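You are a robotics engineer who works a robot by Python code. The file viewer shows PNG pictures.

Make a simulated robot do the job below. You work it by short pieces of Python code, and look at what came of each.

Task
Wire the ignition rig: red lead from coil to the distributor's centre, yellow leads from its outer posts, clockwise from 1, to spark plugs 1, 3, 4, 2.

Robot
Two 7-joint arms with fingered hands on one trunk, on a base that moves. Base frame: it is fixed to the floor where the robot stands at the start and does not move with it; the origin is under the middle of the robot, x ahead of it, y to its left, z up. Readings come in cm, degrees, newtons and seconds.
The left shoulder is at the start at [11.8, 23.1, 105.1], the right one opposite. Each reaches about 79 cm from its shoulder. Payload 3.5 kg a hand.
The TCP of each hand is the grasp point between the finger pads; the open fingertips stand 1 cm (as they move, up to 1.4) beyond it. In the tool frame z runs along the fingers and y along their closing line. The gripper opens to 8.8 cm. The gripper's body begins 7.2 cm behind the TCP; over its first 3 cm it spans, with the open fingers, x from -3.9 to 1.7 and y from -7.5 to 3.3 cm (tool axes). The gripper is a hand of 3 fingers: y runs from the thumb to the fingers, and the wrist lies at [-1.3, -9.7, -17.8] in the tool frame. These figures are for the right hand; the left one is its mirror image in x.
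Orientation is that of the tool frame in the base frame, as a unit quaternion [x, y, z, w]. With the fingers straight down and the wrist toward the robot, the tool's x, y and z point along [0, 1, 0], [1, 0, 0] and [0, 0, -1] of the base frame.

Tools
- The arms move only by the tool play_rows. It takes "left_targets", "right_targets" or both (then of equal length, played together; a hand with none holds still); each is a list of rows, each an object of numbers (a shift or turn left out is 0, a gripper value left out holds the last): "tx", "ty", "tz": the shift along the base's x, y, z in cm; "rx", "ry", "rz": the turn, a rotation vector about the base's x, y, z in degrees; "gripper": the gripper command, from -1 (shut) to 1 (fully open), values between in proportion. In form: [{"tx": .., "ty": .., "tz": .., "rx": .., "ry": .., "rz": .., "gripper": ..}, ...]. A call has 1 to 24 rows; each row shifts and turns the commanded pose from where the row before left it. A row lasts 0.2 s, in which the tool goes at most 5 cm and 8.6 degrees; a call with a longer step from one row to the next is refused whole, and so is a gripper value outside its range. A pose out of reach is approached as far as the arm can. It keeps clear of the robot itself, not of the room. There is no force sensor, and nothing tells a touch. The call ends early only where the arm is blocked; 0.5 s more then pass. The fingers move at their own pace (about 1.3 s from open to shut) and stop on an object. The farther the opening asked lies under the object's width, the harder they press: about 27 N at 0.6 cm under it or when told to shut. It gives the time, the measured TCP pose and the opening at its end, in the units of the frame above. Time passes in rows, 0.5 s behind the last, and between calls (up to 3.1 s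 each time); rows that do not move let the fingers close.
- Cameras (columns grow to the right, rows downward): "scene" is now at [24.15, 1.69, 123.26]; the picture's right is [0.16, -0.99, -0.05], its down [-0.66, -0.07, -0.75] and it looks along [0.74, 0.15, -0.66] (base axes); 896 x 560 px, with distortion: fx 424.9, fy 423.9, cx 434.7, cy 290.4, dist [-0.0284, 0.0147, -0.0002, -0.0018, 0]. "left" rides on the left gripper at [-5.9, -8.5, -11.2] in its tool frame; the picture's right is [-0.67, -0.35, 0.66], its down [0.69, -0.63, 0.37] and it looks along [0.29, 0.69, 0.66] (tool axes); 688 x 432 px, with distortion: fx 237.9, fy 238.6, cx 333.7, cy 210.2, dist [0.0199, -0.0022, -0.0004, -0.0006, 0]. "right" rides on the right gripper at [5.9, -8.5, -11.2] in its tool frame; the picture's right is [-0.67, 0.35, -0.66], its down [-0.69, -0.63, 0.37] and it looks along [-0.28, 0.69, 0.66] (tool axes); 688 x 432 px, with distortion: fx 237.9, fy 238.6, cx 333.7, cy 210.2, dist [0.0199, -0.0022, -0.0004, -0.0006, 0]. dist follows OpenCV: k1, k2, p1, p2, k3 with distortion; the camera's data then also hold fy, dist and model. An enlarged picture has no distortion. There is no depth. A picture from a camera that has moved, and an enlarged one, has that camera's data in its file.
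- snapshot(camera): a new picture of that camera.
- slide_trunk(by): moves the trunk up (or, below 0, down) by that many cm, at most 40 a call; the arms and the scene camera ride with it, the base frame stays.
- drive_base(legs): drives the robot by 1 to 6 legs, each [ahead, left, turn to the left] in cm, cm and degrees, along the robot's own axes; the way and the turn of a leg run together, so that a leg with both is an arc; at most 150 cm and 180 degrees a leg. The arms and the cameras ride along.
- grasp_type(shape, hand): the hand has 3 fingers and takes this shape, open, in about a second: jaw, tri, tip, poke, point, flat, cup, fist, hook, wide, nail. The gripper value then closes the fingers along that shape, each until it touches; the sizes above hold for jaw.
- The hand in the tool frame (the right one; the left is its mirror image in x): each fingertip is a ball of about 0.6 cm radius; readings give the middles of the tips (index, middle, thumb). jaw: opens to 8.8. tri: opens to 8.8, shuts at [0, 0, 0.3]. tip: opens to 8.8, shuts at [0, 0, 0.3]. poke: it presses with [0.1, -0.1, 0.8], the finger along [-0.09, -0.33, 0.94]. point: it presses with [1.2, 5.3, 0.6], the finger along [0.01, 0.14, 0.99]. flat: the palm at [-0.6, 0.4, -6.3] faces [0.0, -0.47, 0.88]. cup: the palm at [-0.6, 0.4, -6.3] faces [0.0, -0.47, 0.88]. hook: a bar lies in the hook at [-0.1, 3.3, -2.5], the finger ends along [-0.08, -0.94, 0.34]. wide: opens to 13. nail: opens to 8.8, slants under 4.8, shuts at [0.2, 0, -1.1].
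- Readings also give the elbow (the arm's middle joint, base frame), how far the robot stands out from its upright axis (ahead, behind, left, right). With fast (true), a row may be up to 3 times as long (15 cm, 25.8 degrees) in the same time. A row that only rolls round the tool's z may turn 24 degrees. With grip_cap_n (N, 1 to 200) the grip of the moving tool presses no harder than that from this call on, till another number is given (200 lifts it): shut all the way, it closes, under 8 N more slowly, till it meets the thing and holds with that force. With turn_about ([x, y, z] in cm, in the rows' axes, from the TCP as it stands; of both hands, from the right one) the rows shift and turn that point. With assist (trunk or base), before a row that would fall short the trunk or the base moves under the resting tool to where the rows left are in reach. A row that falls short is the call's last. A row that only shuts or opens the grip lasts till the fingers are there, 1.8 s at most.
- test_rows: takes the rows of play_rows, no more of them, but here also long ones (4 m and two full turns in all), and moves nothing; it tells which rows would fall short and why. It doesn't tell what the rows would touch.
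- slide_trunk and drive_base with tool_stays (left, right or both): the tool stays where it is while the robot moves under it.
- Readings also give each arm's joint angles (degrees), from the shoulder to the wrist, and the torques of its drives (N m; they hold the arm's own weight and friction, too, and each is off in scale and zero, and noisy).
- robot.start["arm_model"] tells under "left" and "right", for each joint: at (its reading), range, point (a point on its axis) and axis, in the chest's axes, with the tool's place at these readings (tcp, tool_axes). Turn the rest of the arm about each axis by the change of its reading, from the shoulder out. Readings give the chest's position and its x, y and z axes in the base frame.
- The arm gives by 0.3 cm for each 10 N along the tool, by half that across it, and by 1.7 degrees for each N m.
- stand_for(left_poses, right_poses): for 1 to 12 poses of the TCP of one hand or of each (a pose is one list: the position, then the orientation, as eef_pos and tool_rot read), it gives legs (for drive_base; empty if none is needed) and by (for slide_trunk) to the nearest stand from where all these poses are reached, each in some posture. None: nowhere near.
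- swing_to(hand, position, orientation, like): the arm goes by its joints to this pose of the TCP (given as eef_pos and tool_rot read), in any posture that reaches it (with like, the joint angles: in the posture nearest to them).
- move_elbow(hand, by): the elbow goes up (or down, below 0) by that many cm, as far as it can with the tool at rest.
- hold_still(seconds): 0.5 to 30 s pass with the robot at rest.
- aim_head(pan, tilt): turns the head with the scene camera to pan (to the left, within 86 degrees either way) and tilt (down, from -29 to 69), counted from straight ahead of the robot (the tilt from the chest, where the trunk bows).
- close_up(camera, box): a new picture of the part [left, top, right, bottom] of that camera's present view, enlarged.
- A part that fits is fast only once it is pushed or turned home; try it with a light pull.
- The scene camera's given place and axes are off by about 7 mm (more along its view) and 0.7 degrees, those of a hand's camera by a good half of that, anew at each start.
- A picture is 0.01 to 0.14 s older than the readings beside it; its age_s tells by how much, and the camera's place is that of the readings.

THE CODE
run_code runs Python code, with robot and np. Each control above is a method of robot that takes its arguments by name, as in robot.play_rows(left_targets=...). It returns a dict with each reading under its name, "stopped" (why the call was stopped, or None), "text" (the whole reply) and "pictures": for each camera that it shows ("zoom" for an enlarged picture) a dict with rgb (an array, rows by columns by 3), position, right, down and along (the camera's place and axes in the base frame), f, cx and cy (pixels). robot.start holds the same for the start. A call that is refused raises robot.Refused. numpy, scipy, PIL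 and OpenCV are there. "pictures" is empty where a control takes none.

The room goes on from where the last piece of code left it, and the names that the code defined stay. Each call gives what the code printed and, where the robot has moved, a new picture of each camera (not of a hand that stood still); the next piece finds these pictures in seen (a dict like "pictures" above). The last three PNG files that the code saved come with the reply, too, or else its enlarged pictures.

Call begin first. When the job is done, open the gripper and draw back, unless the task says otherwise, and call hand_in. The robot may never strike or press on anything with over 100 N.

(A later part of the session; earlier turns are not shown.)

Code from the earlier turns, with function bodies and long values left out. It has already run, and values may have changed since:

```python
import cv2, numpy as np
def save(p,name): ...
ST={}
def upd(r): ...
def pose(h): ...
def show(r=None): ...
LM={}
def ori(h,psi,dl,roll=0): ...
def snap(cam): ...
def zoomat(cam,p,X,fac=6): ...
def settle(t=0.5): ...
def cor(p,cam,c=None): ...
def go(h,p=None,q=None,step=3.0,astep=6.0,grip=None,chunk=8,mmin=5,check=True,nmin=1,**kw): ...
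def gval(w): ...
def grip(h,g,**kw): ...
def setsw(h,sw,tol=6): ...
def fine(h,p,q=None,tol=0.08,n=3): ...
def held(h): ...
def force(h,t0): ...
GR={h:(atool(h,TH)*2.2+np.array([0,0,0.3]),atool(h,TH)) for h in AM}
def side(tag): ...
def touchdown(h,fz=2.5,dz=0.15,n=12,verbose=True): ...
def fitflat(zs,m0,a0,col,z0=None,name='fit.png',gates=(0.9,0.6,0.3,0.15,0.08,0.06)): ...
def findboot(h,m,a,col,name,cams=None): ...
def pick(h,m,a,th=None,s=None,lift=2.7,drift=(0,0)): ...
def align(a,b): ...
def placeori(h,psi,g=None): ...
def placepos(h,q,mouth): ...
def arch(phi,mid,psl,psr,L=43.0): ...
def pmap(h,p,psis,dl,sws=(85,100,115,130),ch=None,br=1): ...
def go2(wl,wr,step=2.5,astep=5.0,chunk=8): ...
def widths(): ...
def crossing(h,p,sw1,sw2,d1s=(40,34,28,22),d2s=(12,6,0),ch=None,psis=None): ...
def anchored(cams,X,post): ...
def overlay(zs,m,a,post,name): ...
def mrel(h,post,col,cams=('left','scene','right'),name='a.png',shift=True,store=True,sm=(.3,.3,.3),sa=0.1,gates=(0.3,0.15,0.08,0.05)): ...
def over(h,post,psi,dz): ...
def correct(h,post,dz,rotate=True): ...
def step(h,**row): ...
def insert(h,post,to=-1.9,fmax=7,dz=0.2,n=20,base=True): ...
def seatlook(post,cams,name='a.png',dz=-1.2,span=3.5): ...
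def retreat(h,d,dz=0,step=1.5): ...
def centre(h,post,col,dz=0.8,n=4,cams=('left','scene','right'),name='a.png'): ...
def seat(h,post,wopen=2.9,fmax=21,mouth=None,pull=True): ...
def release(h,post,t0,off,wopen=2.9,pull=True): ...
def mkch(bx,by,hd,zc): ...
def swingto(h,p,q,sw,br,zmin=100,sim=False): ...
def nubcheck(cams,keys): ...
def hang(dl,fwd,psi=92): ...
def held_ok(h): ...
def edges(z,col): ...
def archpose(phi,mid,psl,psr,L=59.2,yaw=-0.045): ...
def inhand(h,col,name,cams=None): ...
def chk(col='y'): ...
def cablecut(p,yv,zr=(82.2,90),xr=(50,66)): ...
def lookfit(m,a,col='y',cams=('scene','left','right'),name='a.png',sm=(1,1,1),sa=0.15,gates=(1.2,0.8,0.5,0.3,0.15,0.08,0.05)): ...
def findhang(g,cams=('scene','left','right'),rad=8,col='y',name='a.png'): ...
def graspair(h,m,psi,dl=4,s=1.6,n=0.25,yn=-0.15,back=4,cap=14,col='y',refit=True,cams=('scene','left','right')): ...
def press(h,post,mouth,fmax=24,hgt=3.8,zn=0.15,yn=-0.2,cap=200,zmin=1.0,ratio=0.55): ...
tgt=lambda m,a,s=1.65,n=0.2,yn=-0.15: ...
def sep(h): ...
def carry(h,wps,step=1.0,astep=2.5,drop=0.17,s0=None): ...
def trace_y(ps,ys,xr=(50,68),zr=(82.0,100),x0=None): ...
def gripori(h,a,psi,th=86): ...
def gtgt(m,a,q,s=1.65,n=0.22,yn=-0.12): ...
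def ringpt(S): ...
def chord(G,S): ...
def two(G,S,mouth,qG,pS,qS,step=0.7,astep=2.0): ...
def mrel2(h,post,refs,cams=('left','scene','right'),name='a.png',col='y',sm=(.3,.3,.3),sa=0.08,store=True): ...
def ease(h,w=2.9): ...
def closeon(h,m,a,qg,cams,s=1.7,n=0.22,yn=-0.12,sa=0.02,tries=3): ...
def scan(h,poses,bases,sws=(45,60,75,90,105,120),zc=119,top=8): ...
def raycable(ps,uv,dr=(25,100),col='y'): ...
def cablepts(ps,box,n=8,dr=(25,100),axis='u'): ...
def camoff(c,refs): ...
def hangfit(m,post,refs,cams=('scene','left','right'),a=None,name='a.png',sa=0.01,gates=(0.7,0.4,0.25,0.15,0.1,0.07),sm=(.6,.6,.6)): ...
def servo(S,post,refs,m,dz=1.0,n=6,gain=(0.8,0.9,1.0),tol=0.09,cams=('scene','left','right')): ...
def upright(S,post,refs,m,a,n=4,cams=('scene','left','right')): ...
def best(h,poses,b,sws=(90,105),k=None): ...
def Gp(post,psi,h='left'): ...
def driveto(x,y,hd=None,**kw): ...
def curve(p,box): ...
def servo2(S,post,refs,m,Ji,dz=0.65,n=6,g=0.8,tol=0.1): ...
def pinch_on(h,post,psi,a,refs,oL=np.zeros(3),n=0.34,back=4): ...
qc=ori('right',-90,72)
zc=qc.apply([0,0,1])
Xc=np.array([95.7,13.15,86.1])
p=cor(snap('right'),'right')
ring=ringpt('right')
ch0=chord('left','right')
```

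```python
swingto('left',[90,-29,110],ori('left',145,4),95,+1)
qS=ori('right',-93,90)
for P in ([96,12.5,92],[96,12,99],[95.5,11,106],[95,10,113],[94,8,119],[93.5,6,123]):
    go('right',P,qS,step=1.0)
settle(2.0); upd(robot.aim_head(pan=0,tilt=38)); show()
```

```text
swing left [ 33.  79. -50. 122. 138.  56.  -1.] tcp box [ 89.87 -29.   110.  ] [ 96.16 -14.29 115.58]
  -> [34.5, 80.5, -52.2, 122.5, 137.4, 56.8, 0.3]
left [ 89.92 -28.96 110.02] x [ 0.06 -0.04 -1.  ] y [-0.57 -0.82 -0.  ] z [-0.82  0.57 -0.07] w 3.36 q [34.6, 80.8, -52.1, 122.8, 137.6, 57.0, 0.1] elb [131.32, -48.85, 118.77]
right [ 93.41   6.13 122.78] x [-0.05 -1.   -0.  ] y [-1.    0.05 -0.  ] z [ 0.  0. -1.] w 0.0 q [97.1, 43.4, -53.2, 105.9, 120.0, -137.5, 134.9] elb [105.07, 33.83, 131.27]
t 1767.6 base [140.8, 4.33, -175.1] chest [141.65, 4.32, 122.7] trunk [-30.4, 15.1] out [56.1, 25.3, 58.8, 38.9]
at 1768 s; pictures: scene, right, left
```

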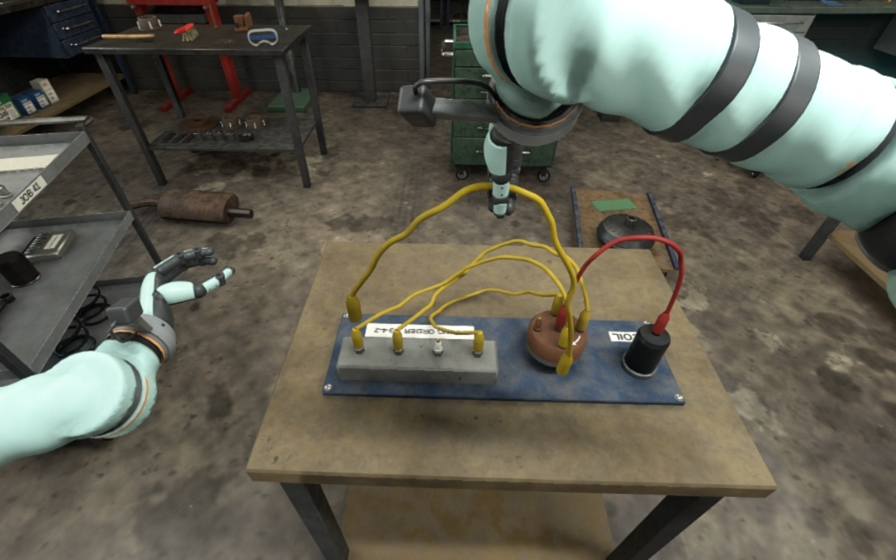

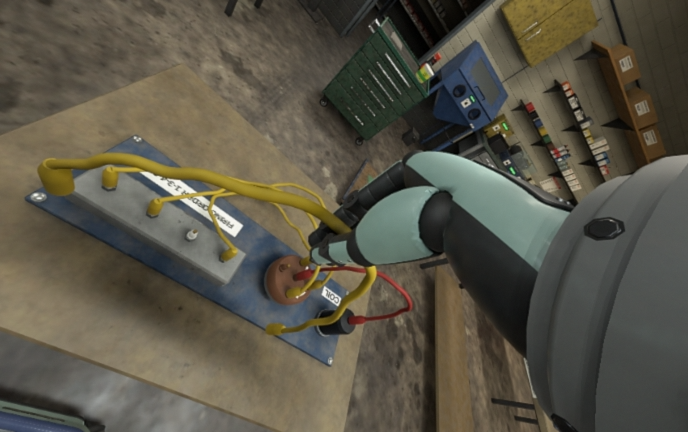

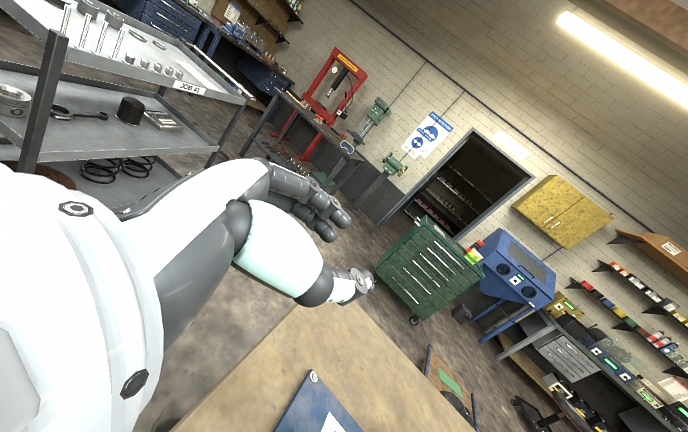

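```python
for b in [(137,12,185,123),(135,10,185,123),(137,15,185,123)]:
    print(b,best('right',[([93,6,123],qS),([81,4,122.5],qS),([81,4,119],qS),([85,9,110],ori('right',-93,105))],b,(75,90),0),[best('left',Gp('DR',p),b,k=1) for p in (140,146)],[best('left',Gp('P2',p),b,k=1) for p in (165,175)])
driveto(136.5,12.5,tool_stays='right'); settle(2)
pS=pose('right')[0]
mL,aL=findhang(pS+[-1,11.5,-28.5],cams=('scene','right'),rad=5); offL=mL-pS; print(offL)
```

```text
(137, 12, 185, 123) (24, 90) [(31, 90), (27, 90)] [(11, 90), (-1, 0)]
(135, 10, 185, 123) (19, 90) [(28, 90), (24, 90)] [(-1, 0), (-1, 0)]
(137, 15, 185, 123) (24, 90) [(36, 90), (33, 90)] [(19, 90), (-1, 0)]
base [136.34, 12.67, -175.1]
coarse [90.35 17.32 94.89] 1.68
mouth [90.05 17.89 94.3 ] axis [-0.003, 0.001, -1.0] n [160, 57] 
[ -3.5   11.87 -28.49]
at 1777 s; pictures: scene, left, a.png
```

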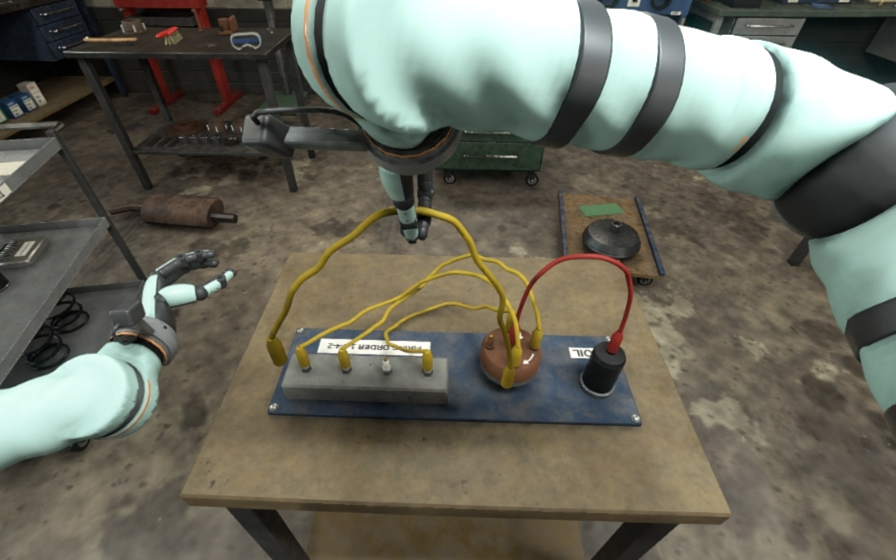

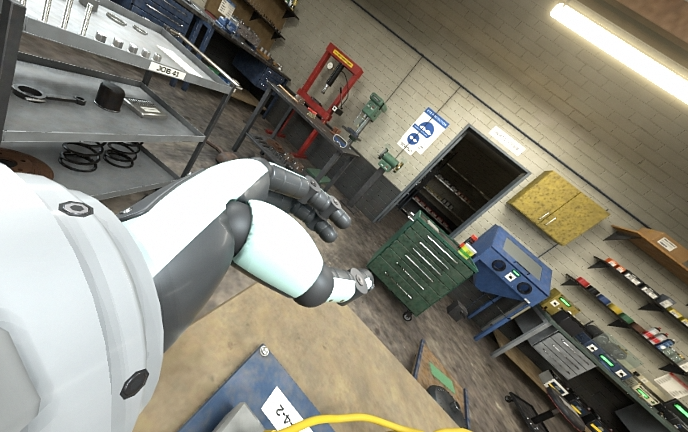

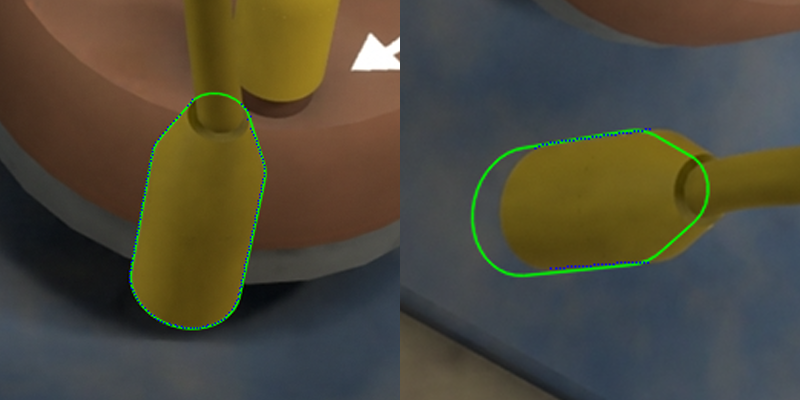

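```python
go('right',np.array([88,13,95.2])-offL,qS,step=0.7); go('right',LM['DR']+[0.5,-2.2,2.2]-offL,qS,step=0.6)
qR=ori('left',143,4); zR=qR.apply([0,0,1]); P=LM['DR']+[0,0,1.1]
go('left',[99,-12,101],ori('left',143,4)); setsw('left',95); go('left',[97,3,99],qR); go('left',P-8*zR+[0,0,2.5],qR,step=2); setsw('left',90); settle(2)
refsR=['DR','P2']
m,a=findhang(LM['DR']+[0,-2.2,2.0],rad=2.4); m,a=hangfit(m,'DR',refsR); show()
```

```text
left sw 94 [21.4, 70.9, -69.5, 137.0, 101.7, 84.0, -10.1]
left sw 87 [63.9, 21.6, -96.4, 95.8, 116.0, 109.6, -15.8]
coarse [80.78 15.05 94.68] 2.44
mouth [80.83 14.77 94.54] axis [0.019, -0.016, -1.0] n [68, 141, 80] 
mouth [80.08 14.89 94.54] axis [-0.003, 0.0, -1.0] n [88, 173, 134] 
    [('scene', 2, [-0.12, -0.22, 0.11]), ('left', 1, [0.01, -0.01, -0.02]), ('right', 1, [0.26, -0.11, -0.05])] | mouth-nub [ 0.5  -1.56  1.86]
left [85.88 11.78 96.88] x [ 0.06 -0.04 -1.  ] y [-0.6 -0.8  0. ] z [-0.8   0.6  -0.07] w 3.36 q [63.8, 21.6, -96.2, 95.9, 116.2, 109.4, -16.0] elb [107.93, -17.48, 109.13]
right [ 83.6    2.56 123.33] x [-0.05 -1.    0.  ] y [-1.    0.05  0.01] z [-0.01 -0.   -1.  ] w 0.0 q [103.8, 20.4, -55.8, 72.6, 102.6, -127.3, 118.6] elb [100.76, 29.6, 131.51]
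t 1796.3 base [136.34, 12.67, -175.1] chest [137.61, 12.69, 123.0] trunk [-30.5, 14.9] out [57.1, 25.7, 33.6, 30.0]
at 1799 s; pictures: scene, right, left, a.png
```

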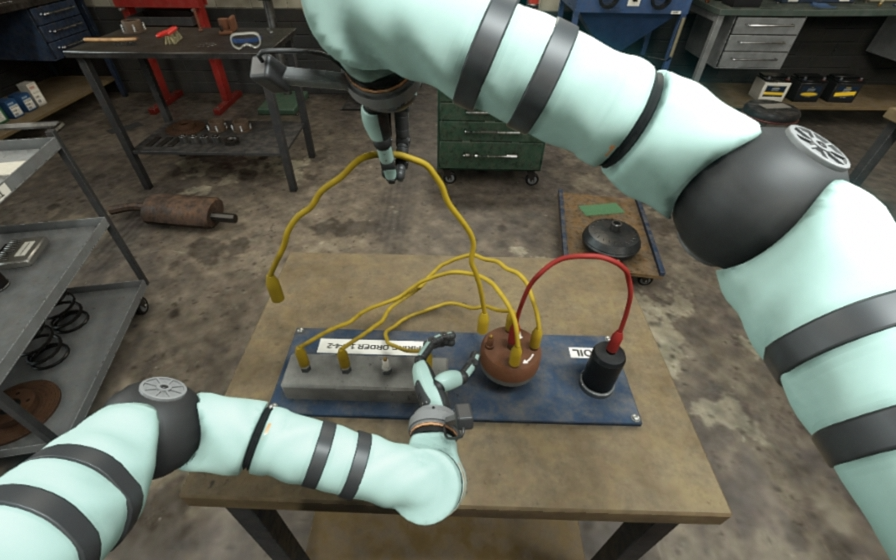

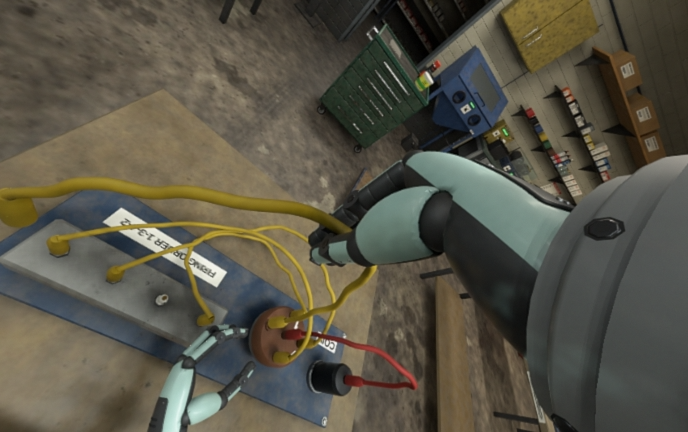

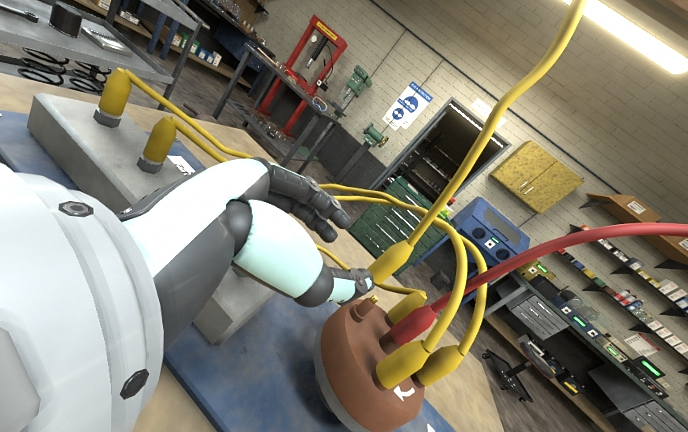

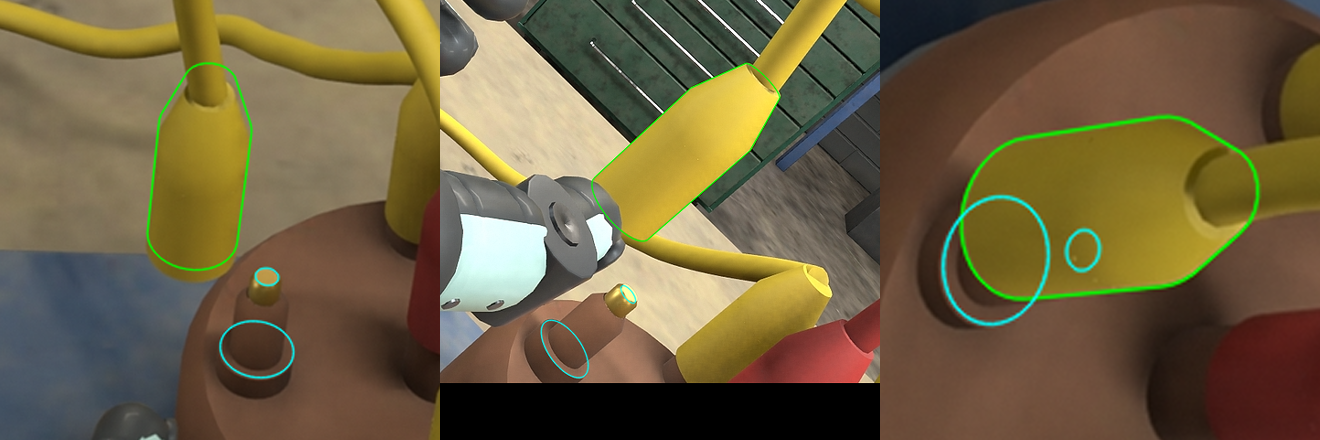

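```python
settle(5); m,a=hangfit(m,'DR',refsR)
m,ok=servo2('right','DR',refsR,m,np.eye(3),dz=0.8,n=5,g=0.85); print(ok,m-LM['DR'])
```

```text
mouth [80.25 14.95 94.54] axis [-0.003, 0.001, -1.0] n [154, 181, 136] 
    [('scene', 2, [-0.12, -0.22, 0.11]), ('left', 1, [0.01, -0.01, -0.02]), ('right', 1, [0.25, -0.11, -0.05])] | mouth-nub [ 0.67 -1.51  1.86]
mouth [79.72 16.92 93.9 ] axis [0.016, 0.013, -1.0] n [125, 0, 128] 
    [('scene', 2, [-0.12, -0.23, 0.11]), ('left', 1, [0.01, -0.01, -0.02]), ('right', 1, [0.04, 0.04, -0.01])] | mouth-nub [0.14 0.47 1.22]
mouth [79.12 16.04 93.34] axis [-0.023, 0.006, -1.0] n [150, 0, 66] 
    [('scene', 1, [-0.12, -0.22, 0.13]), ('left', 0, [0.0, 0.0, 0.0]), ('right', 1, [0.05, 0.09, -0.01])] | mouth-nub [-0.46 -0.41  0.67]
mouth [78.95 16.78 93.06] axis [0.028, 0.052, -0.998] n [0, 143, 28] 
    [('scene', 1, [-0.12, -0.21, 0.13]), ('left', 0, [0.0, 0.0, 0.0]), ('right', 1, [0.19, 0.01, -0.03])] | mouth-nub [-0.63  0.32  0.39]
mouth [80.22 15.58 93.71] axis [-0.009, -0.005, -1.0] n [153, 173, 133] 
    [('scene', 1, [-0.11, -0.22, 0.13]), ('left', 0, [0.0, 0.0, 0.0]), ('right', 1, [0.17, -0.01, -0.03])] | mouth-nub [ 0.64 -0.88  1.04]
mouth [79.81 15.7  93.24] axis [-0.019, -0.017, -1.0] n [154, 1, 63] 
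    [('scene', 1, [-0.12, -0.21, 0.13]), ('left', 0, [0.0, 0.0, 0.0]), ('right', 1, [0.11, 0.02, -0.02])] | mouth-nub [ 0.23 -0.75  0.56]
False [ 0.23 -0.75  0.56]
at 1825 s; pictures: scene, right, a.png
```

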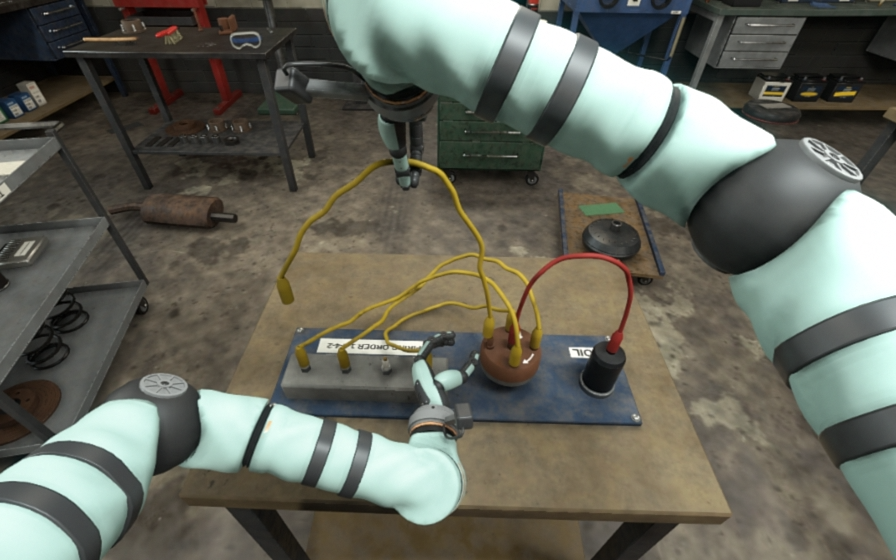

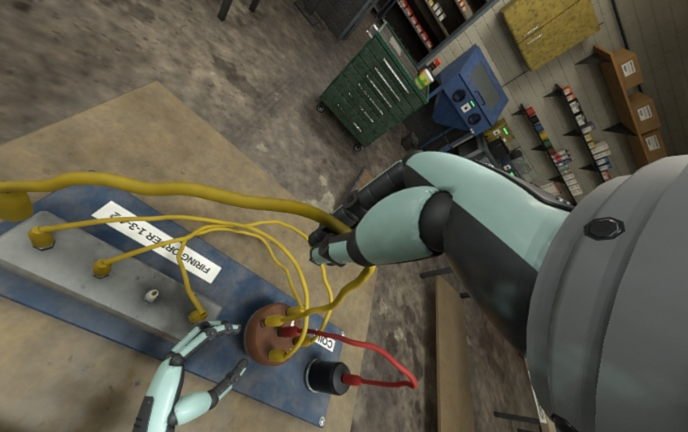

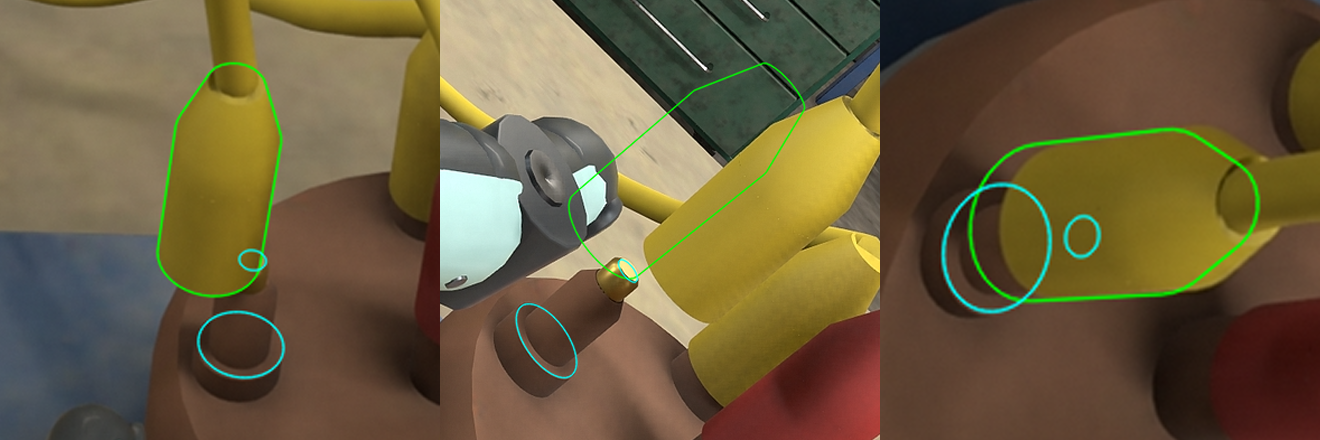

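```python
settle(20)
m,a=findhang(LM['DR']+[0,0,0.8],rad=1.6); m,a=hangfit(m,'DR',refsR)
settle(0.5); m,a=hangfit(m,'DR',refsR)
```

```text
coarse [80.38 16.05 93.88] 2.51
mouth [79.97 16.38 93.67] axis [-0.011, 0.009, -1.0] n [4, 181, 133] 
mouth [79.84 16.39 93.59] axis [-0.008, 0.003, -1.0] n [152, 189, 132] 
    [('scene', 1, [-0.12, -0.21, 0.13]), ('left', 0, [0.0, 0.0, 0.0]), ('right', 1, [0.11, 0.02, -0.02])] | mouth-nub [ 0.26 -0.07  0.92]
mouth [79.87 16.39 93.59] axis [-0.007, 0.002, -1.0] n [152, 193, 133] 
    [('scene', 1, [-0.12, -0.21, 0.13]), ('left', 0, [0.0, 0.0, 0.0]), ('right', 1, [0.11, 0.02, -0.02])] | mouth-nub [ 0.29 -0.06  0.92]
at 1848 s; pictures: scene, a.png
```

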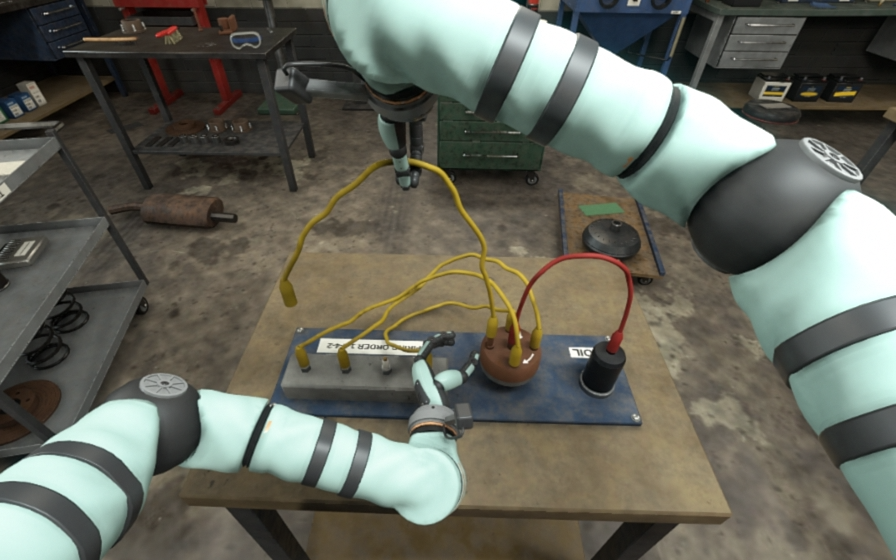

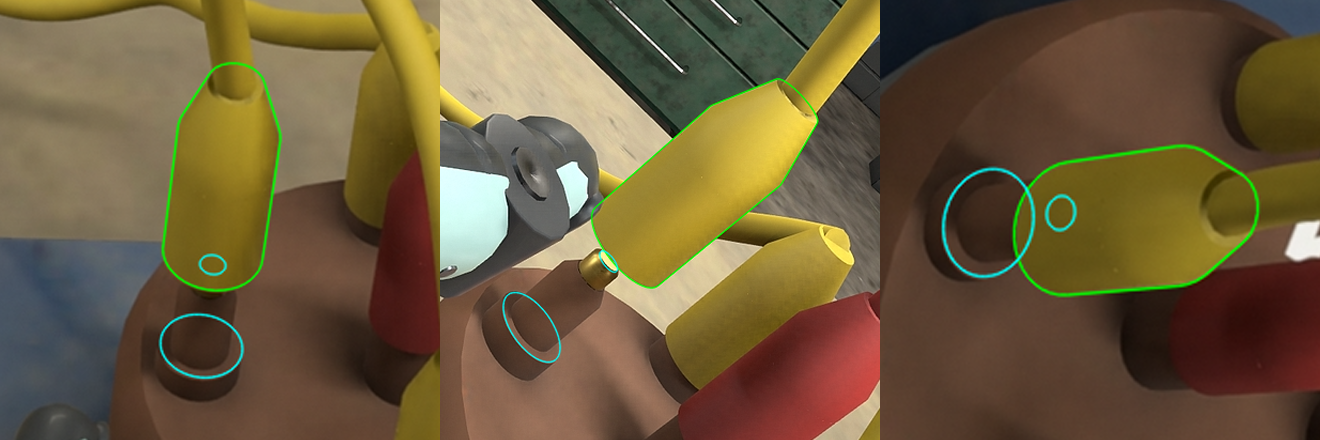

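```python
def slow(S,d,n=6):
    upd(robot.play_rows(**{S+'_targets':[dict(tx=float(d[0]/n),ty=float(d[1]/n),tz=float(d[2]/n))]*n}))
def servo3(S,post,refs,m,Ji,dz=0.7,n=4,g=0.85,tol=0.1,wait=6):
    for i in range(n):
        e=LM[post]+[0,0,dz]-m
        if np.linalg.norm(e[:2])<tol and abs(e[2])<0.25: return m,True
        d=Ji@e*g; slow(S,d,n=max(6,int(np.ceil(np.linalg.norm(d)/0.25)))); settle(wait)
        m,a=hangfit(m+e*g,post,refs)
    e=LM[post]+[0,0,dz]-m
    return m,bool(np.linalg.norm(e[:2])<tol*1.3)
m,ok=servo3('right','DR',refsR,m,np.eye(3)); print(ok,m-LM['DR'])
```

```text
mouth [79.62 16.52 93.37] axis [-0.005, 0.0, -1.0] n [152, 196, 132] 
    [('scene', 1, [-0.12, -0.21, 0.13]), ('left', 0, [0.0, 0.0, 0.0]), ('right', 1, [0.24, -0.06, -0.04])] | mouth-nub [0.04 0.06 0.7 ]
True [0.04 0.06 0.7 ]
at 1856 s; pictures: scene, right, a.png
```

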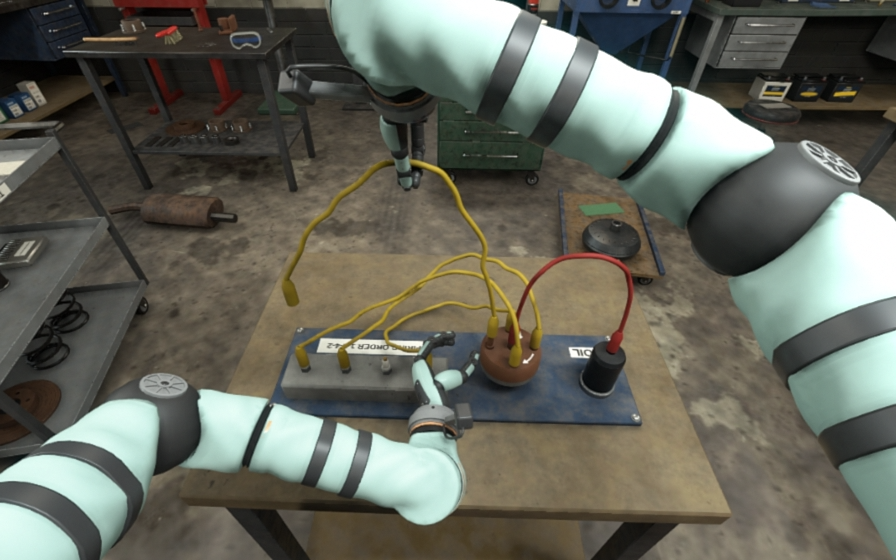

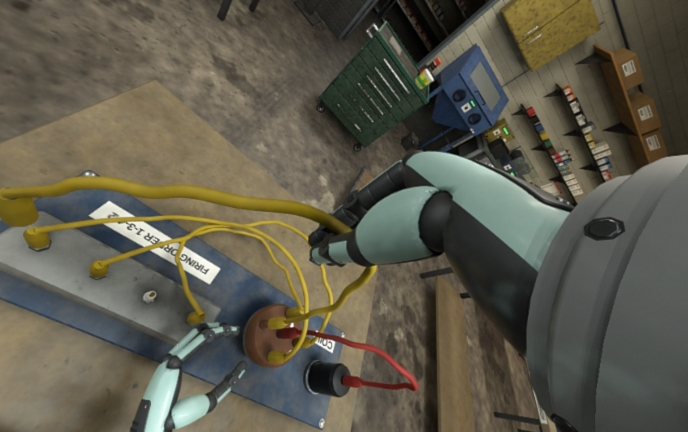

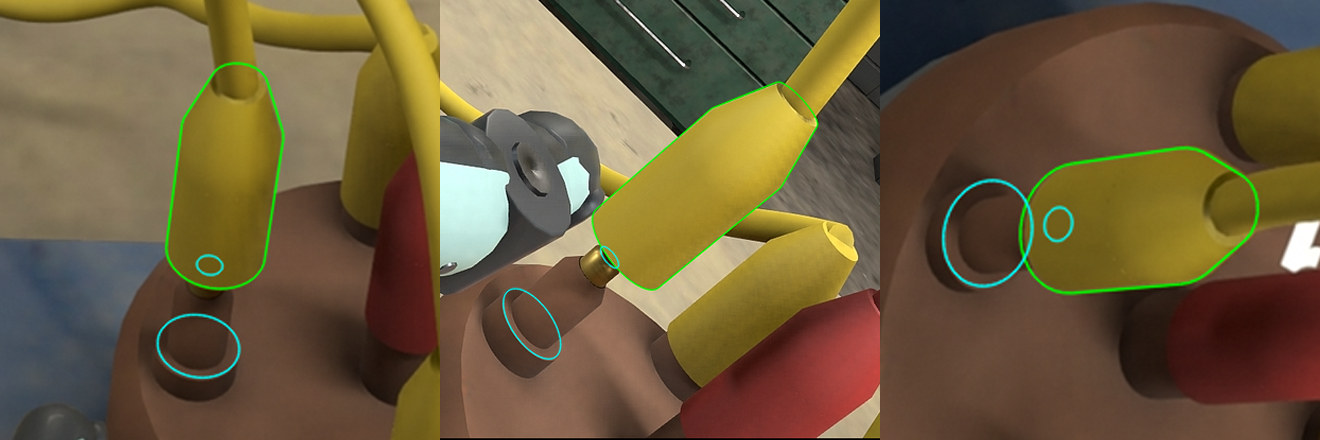

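```python
slow('right',[0,-0.05,-1.6],n=8); settle(1.0)
m,a=hangfit(LM['DR']+[0,0,-0.6],'DR',refsR,sa=0.15)
if m[2]-LM['DR'][2]<-0.35: m,a=upright('right','DR',refsR,m,a,n=3)
print(m-LM['DR'],a)
```

```text
mouth [79.63 16.42 92.02] axis [0.069, -0.149, -0.987] n [95, 208, 125] 
    [('scene', 1, [-0.12, -0.21, 0.13]), ('left', 0, [0.0, 0.0, 0.0]), ('right', 1, [0.08, -0.01, -0.01])] | mouth-nub [ 0.05 -0.03 -0.65]
mouth [79.61 16.43 92.11] axis [-0.004, -0.008, -1.0] n [145, 189, 138] 
    [('scene', 1, [-0.12, -0.21, 0.13]), ('left', 0, [0.0, 0.0, 0.0]), ('right', 1, [0.14, -0.03, -0.03])] | mouth-nub [ 0.03 -0.02 -0.57]
[ 0.03 -0.02 -0.57] [-0.   -0.01 -1.  ]
at 1864 s; pictures: scene, right, a.png
```

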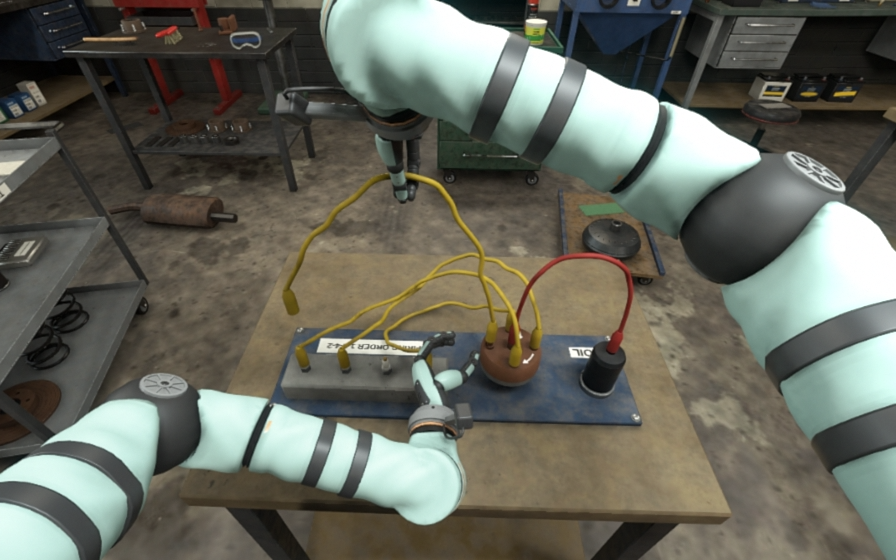

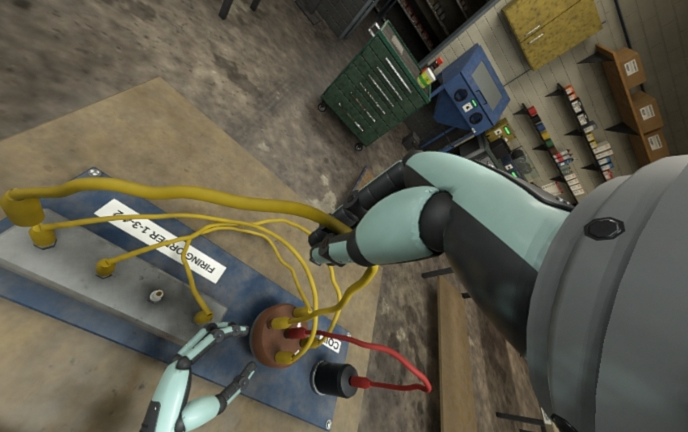

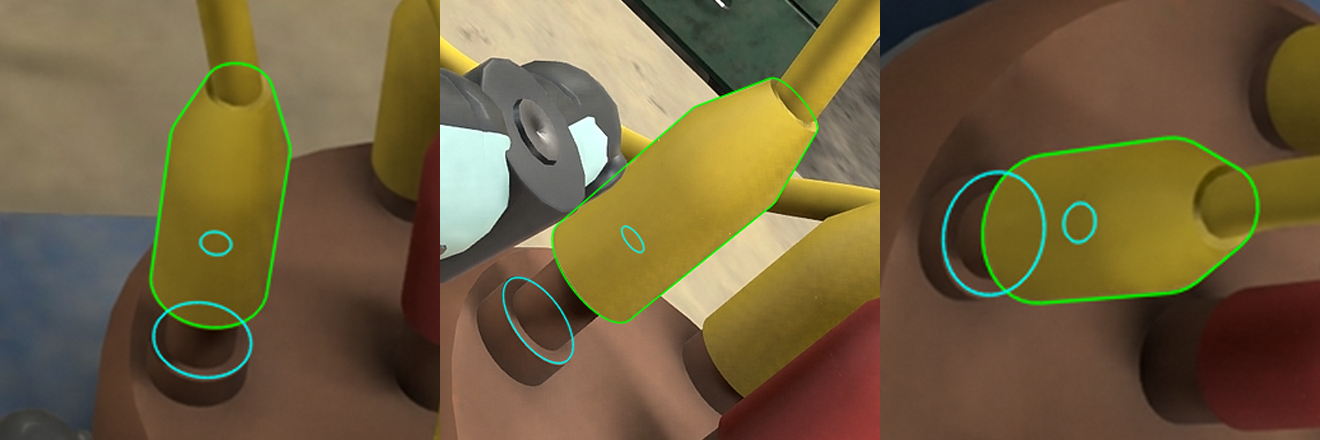

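```python
grip('left',gval(2.75),grip_cap_n=14); settle()
go('left',P-5*zR+[0,0,2.2],qR,step=1.5)
m,a=pinch_on('left','DR',143,np.array([0,-0.01,-1.]),['P2'],oL=np.array([0.03,-0.03,0.03]),back=3.5)
```

```text
[-0.23  0.24  0.09]
mouth [79.57 16.47 92.13] axis [-0.027, -0.014, -1.0] n [131] 
tool [ 0.07 -0.11  0.04] 85.86354834140772
[-0.03 -0.17  0.03]
2.48 1.03 [[-0.82, 1.04, 0.42], [0.79, 1.14, 0.31], [-0.07, -1.39, 0.28]]
    left 1 [ 0.11 -0.05 -0.01]
    scene 1 [-0.12 -0.22  0.13]
    right 1 [ 0.14 -0.03 -0.03]
mouth [79.6  16.47 92.02] axis [0.009, -0.072, -0.997] n [122, 67, 103] 
left s 1.81 nearest [ 0.   -0.32  0.51] theta 89 | mouth-nub [ 0.02  0.02 -0.65] tilt 4.1 sep 2.48
[ 0.01 -0.07 -1.  ]
at 1883 s; pictures: scene, left, c.png, a.png
```

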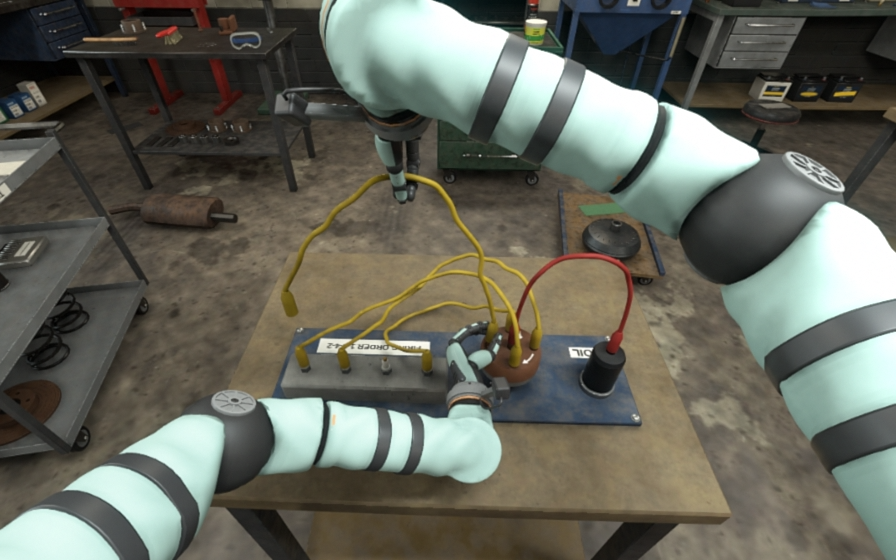

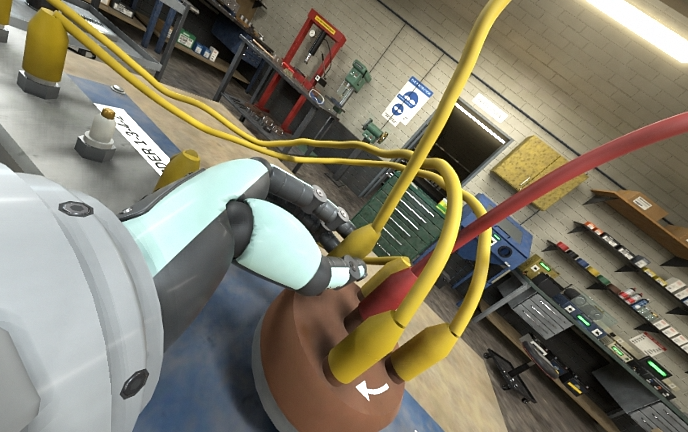

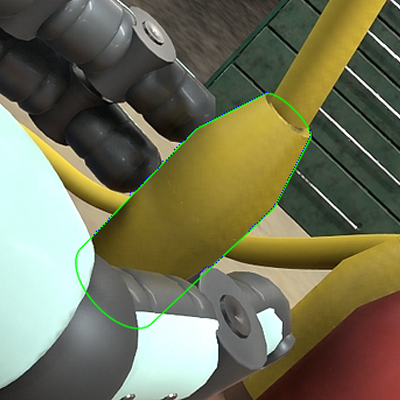

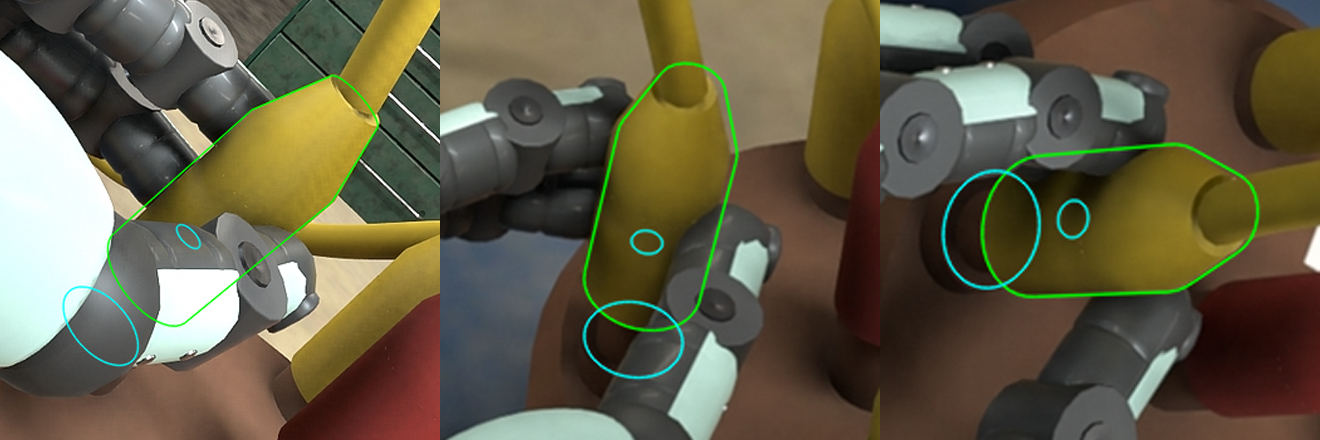

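```python
slow('right',[0,0,-1.2],n=5)
correct('left','DR',-0.65); print(sep('left'))
insert('left','DR',to=-1.6,fmax=7)
m,a=mrel2('left','DR',['P2'],sa=0.08,name='b.png'); print(a)
```

```text
2.43
   [ 0.08  0.16 -0.57] [0. 0. 0.] 0.93
   [ 0.17  0.01 -0.87] [0.72 0.29 2.71] 0.93
   [ 0.01  0.09 -0.89] [-0.29 -0.37  4.72] 0.95
   [ 0.08  0.01 -1.26] [-0.99  0.86  2.88] 0.94
   [ 0.19  0.13 -1.47] [-0.35  0.05  5.4 ] 0.94
   [ 0.07  0.08 -1.55] [ 1.06 -0.22  8.34] 0.94
    left 1 [-0.01 -0.04  0.08]
    scene 1 [-0.11 -0.21  0.13]
    right 1 [ 0.15 -0.01 -0.03]
mouth [79.58 16.54 91.26] axis [0.03, 0.016, -0.999] n [117, 9, 97] 
left s 1.68 nearest [-0.   -0.24  0.59] theta 89 | mouth-nub [-0.    0.09 -1.42] tilt 1.9 sep 2.32
[ 0.03  0.02 -1.  ]
at 1891 s; pictures: scene, right, left, b.png
```

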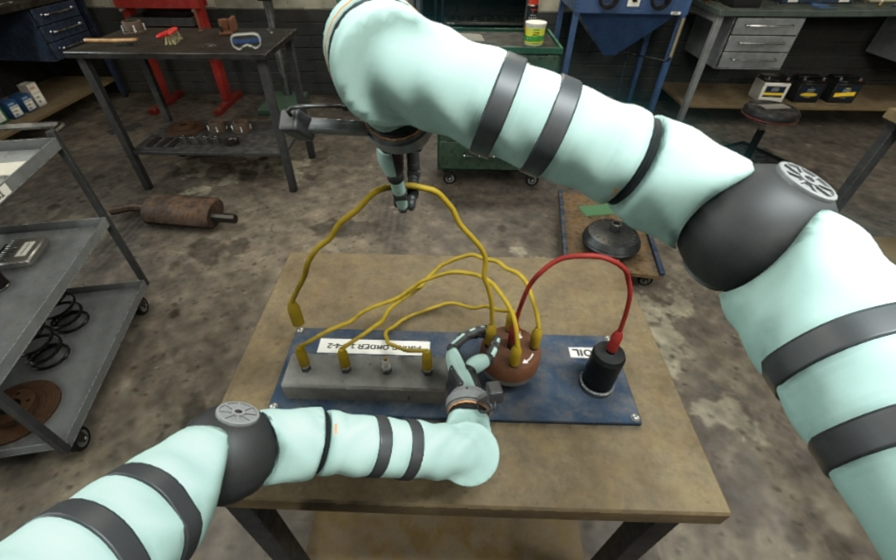

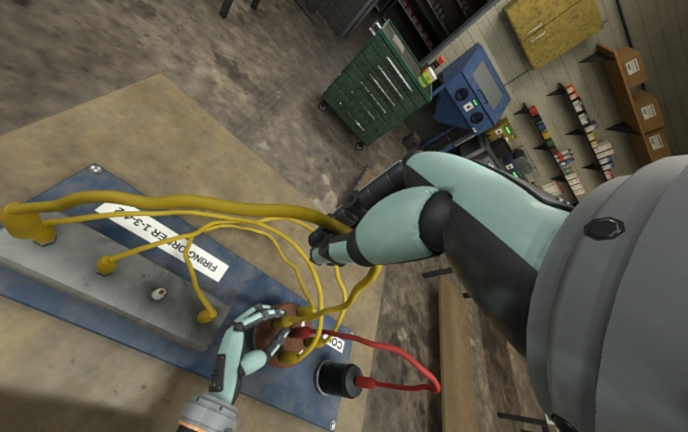

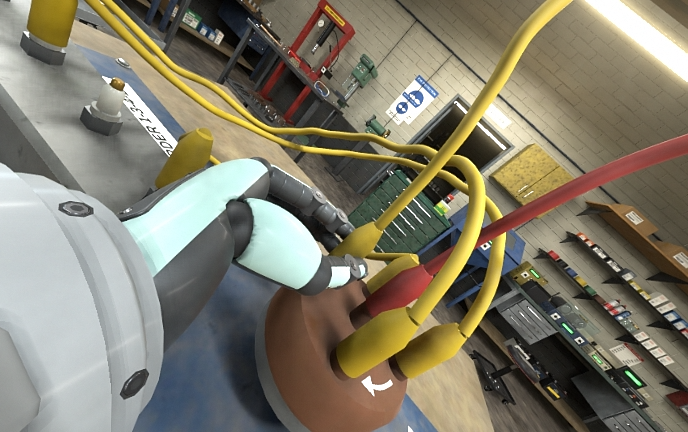

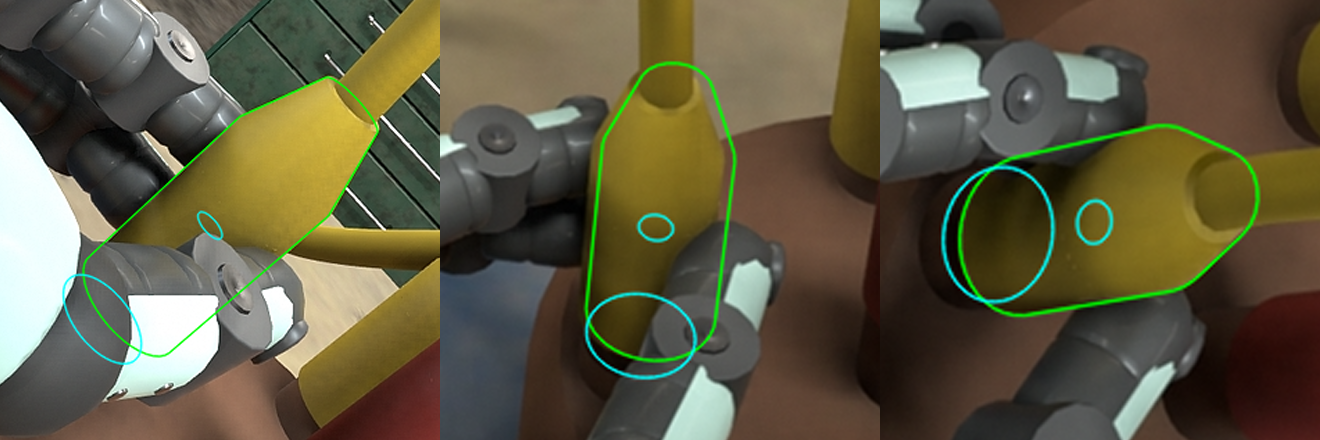

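```python
ease('left',2.75)
qg=ori('left',143,5); go('left',pose('left')[0]+[0,0,0.6],qg,step=0.3,astep=2,check=False); settle()
t0,off=press('left','DR',-1.38,zn=0.3,yn=-0.2,fmax=22,hgt=3.85,ratio=0.6)
```

```text
eased [1.81 1.67 1.13]
fine [ 0.15 -0.01 -0.1 ]
1.05 [[-0.71, 0.5, 0.28], [0.7, 0.97, 0.26], [-0.15, -1.32, 0.18]] [ 0.68 -0.64  1.17]
   [ 0.07 -0.1   2.39] [-1.72 -0.08  1.95] side y,z 1.1 1.3 0.56
   [ 0.   -0.25  2.34] [-3.22 -2.04  8.48] side y,z 3.6 1.3 0.56
   [ 0.08 -0.08  2.27] [-2.89 -2.37 13.01] side y,z 3.6 0.9 0.56
   [0.1  0.02 2.2 ] [-3.19 -2.43 15.88] side y,z 3.9 1.1 0.55
   [ 0.19 -0.07  1.85] [-4.72 -1.85 11.82] side y,z 4.3 2.6 0.55
   [ 0.17 -0.09  1.91] [-2.41 -2.12 17.33] side y,z 3.1 0.6 0.55
   [ 0.12 -0.05  1.76] [-3.18 -2.62 22.53] side y,z 4.0 1.0 0.54
at 1911 s; pictures: scene, left
```

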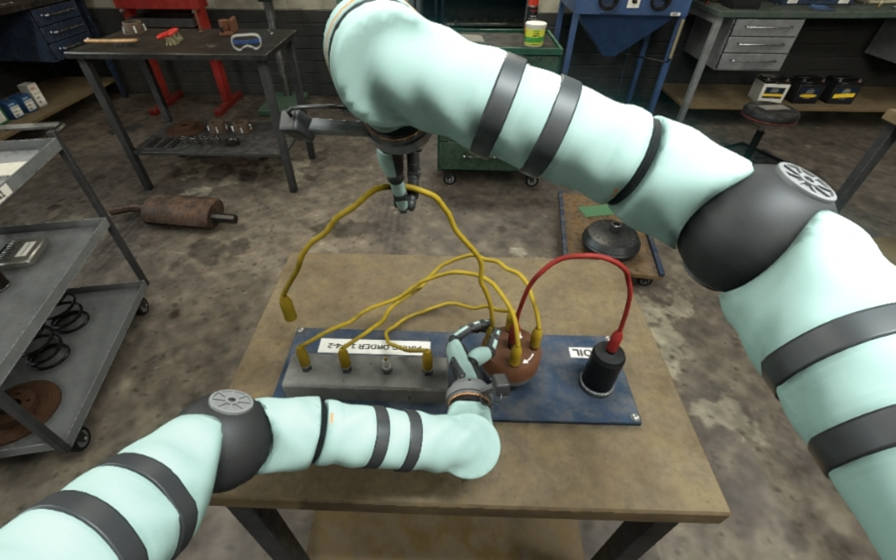

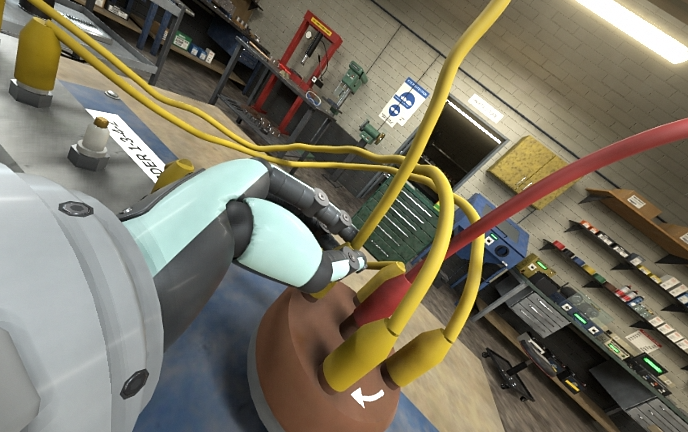

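```python
release('left','DR',t0,off,wopen=2.75)
go('left',pose('left')[0]+[0,0,0.4],check=False); retreat('left',4.0,dz=0.8,step=1.0); retreat('left',3.0,dz=1.5,step=1.0); settle()
seatlook('DR',('scene','left','right'),name='a.png',dz=-1.2,span=4.5)
m,a=hangfit(LM['DR']+[0,0,-1.8],'DR',['P2'],sa=0.05,name='b.png')
```

```text
pull [-0.02 -0.03  1.97] [-0.52 -1.67 -2.77]
mouth [79.62 16.43 90.79] axis [0.021, 0.018, -1.0] n [150, 50, 134] 
    [('scene', 1, [-0.12, -0.21, 0.13]), ('left', 0, [0.0, 0.0, 0.0]), ('right', 1, [-0.04, 0.02, 0.01])] | mouth-nub [ 0.04 -0.02 -1.88]
at 1920 s; pictures: scene, left, a.png, b.png
```

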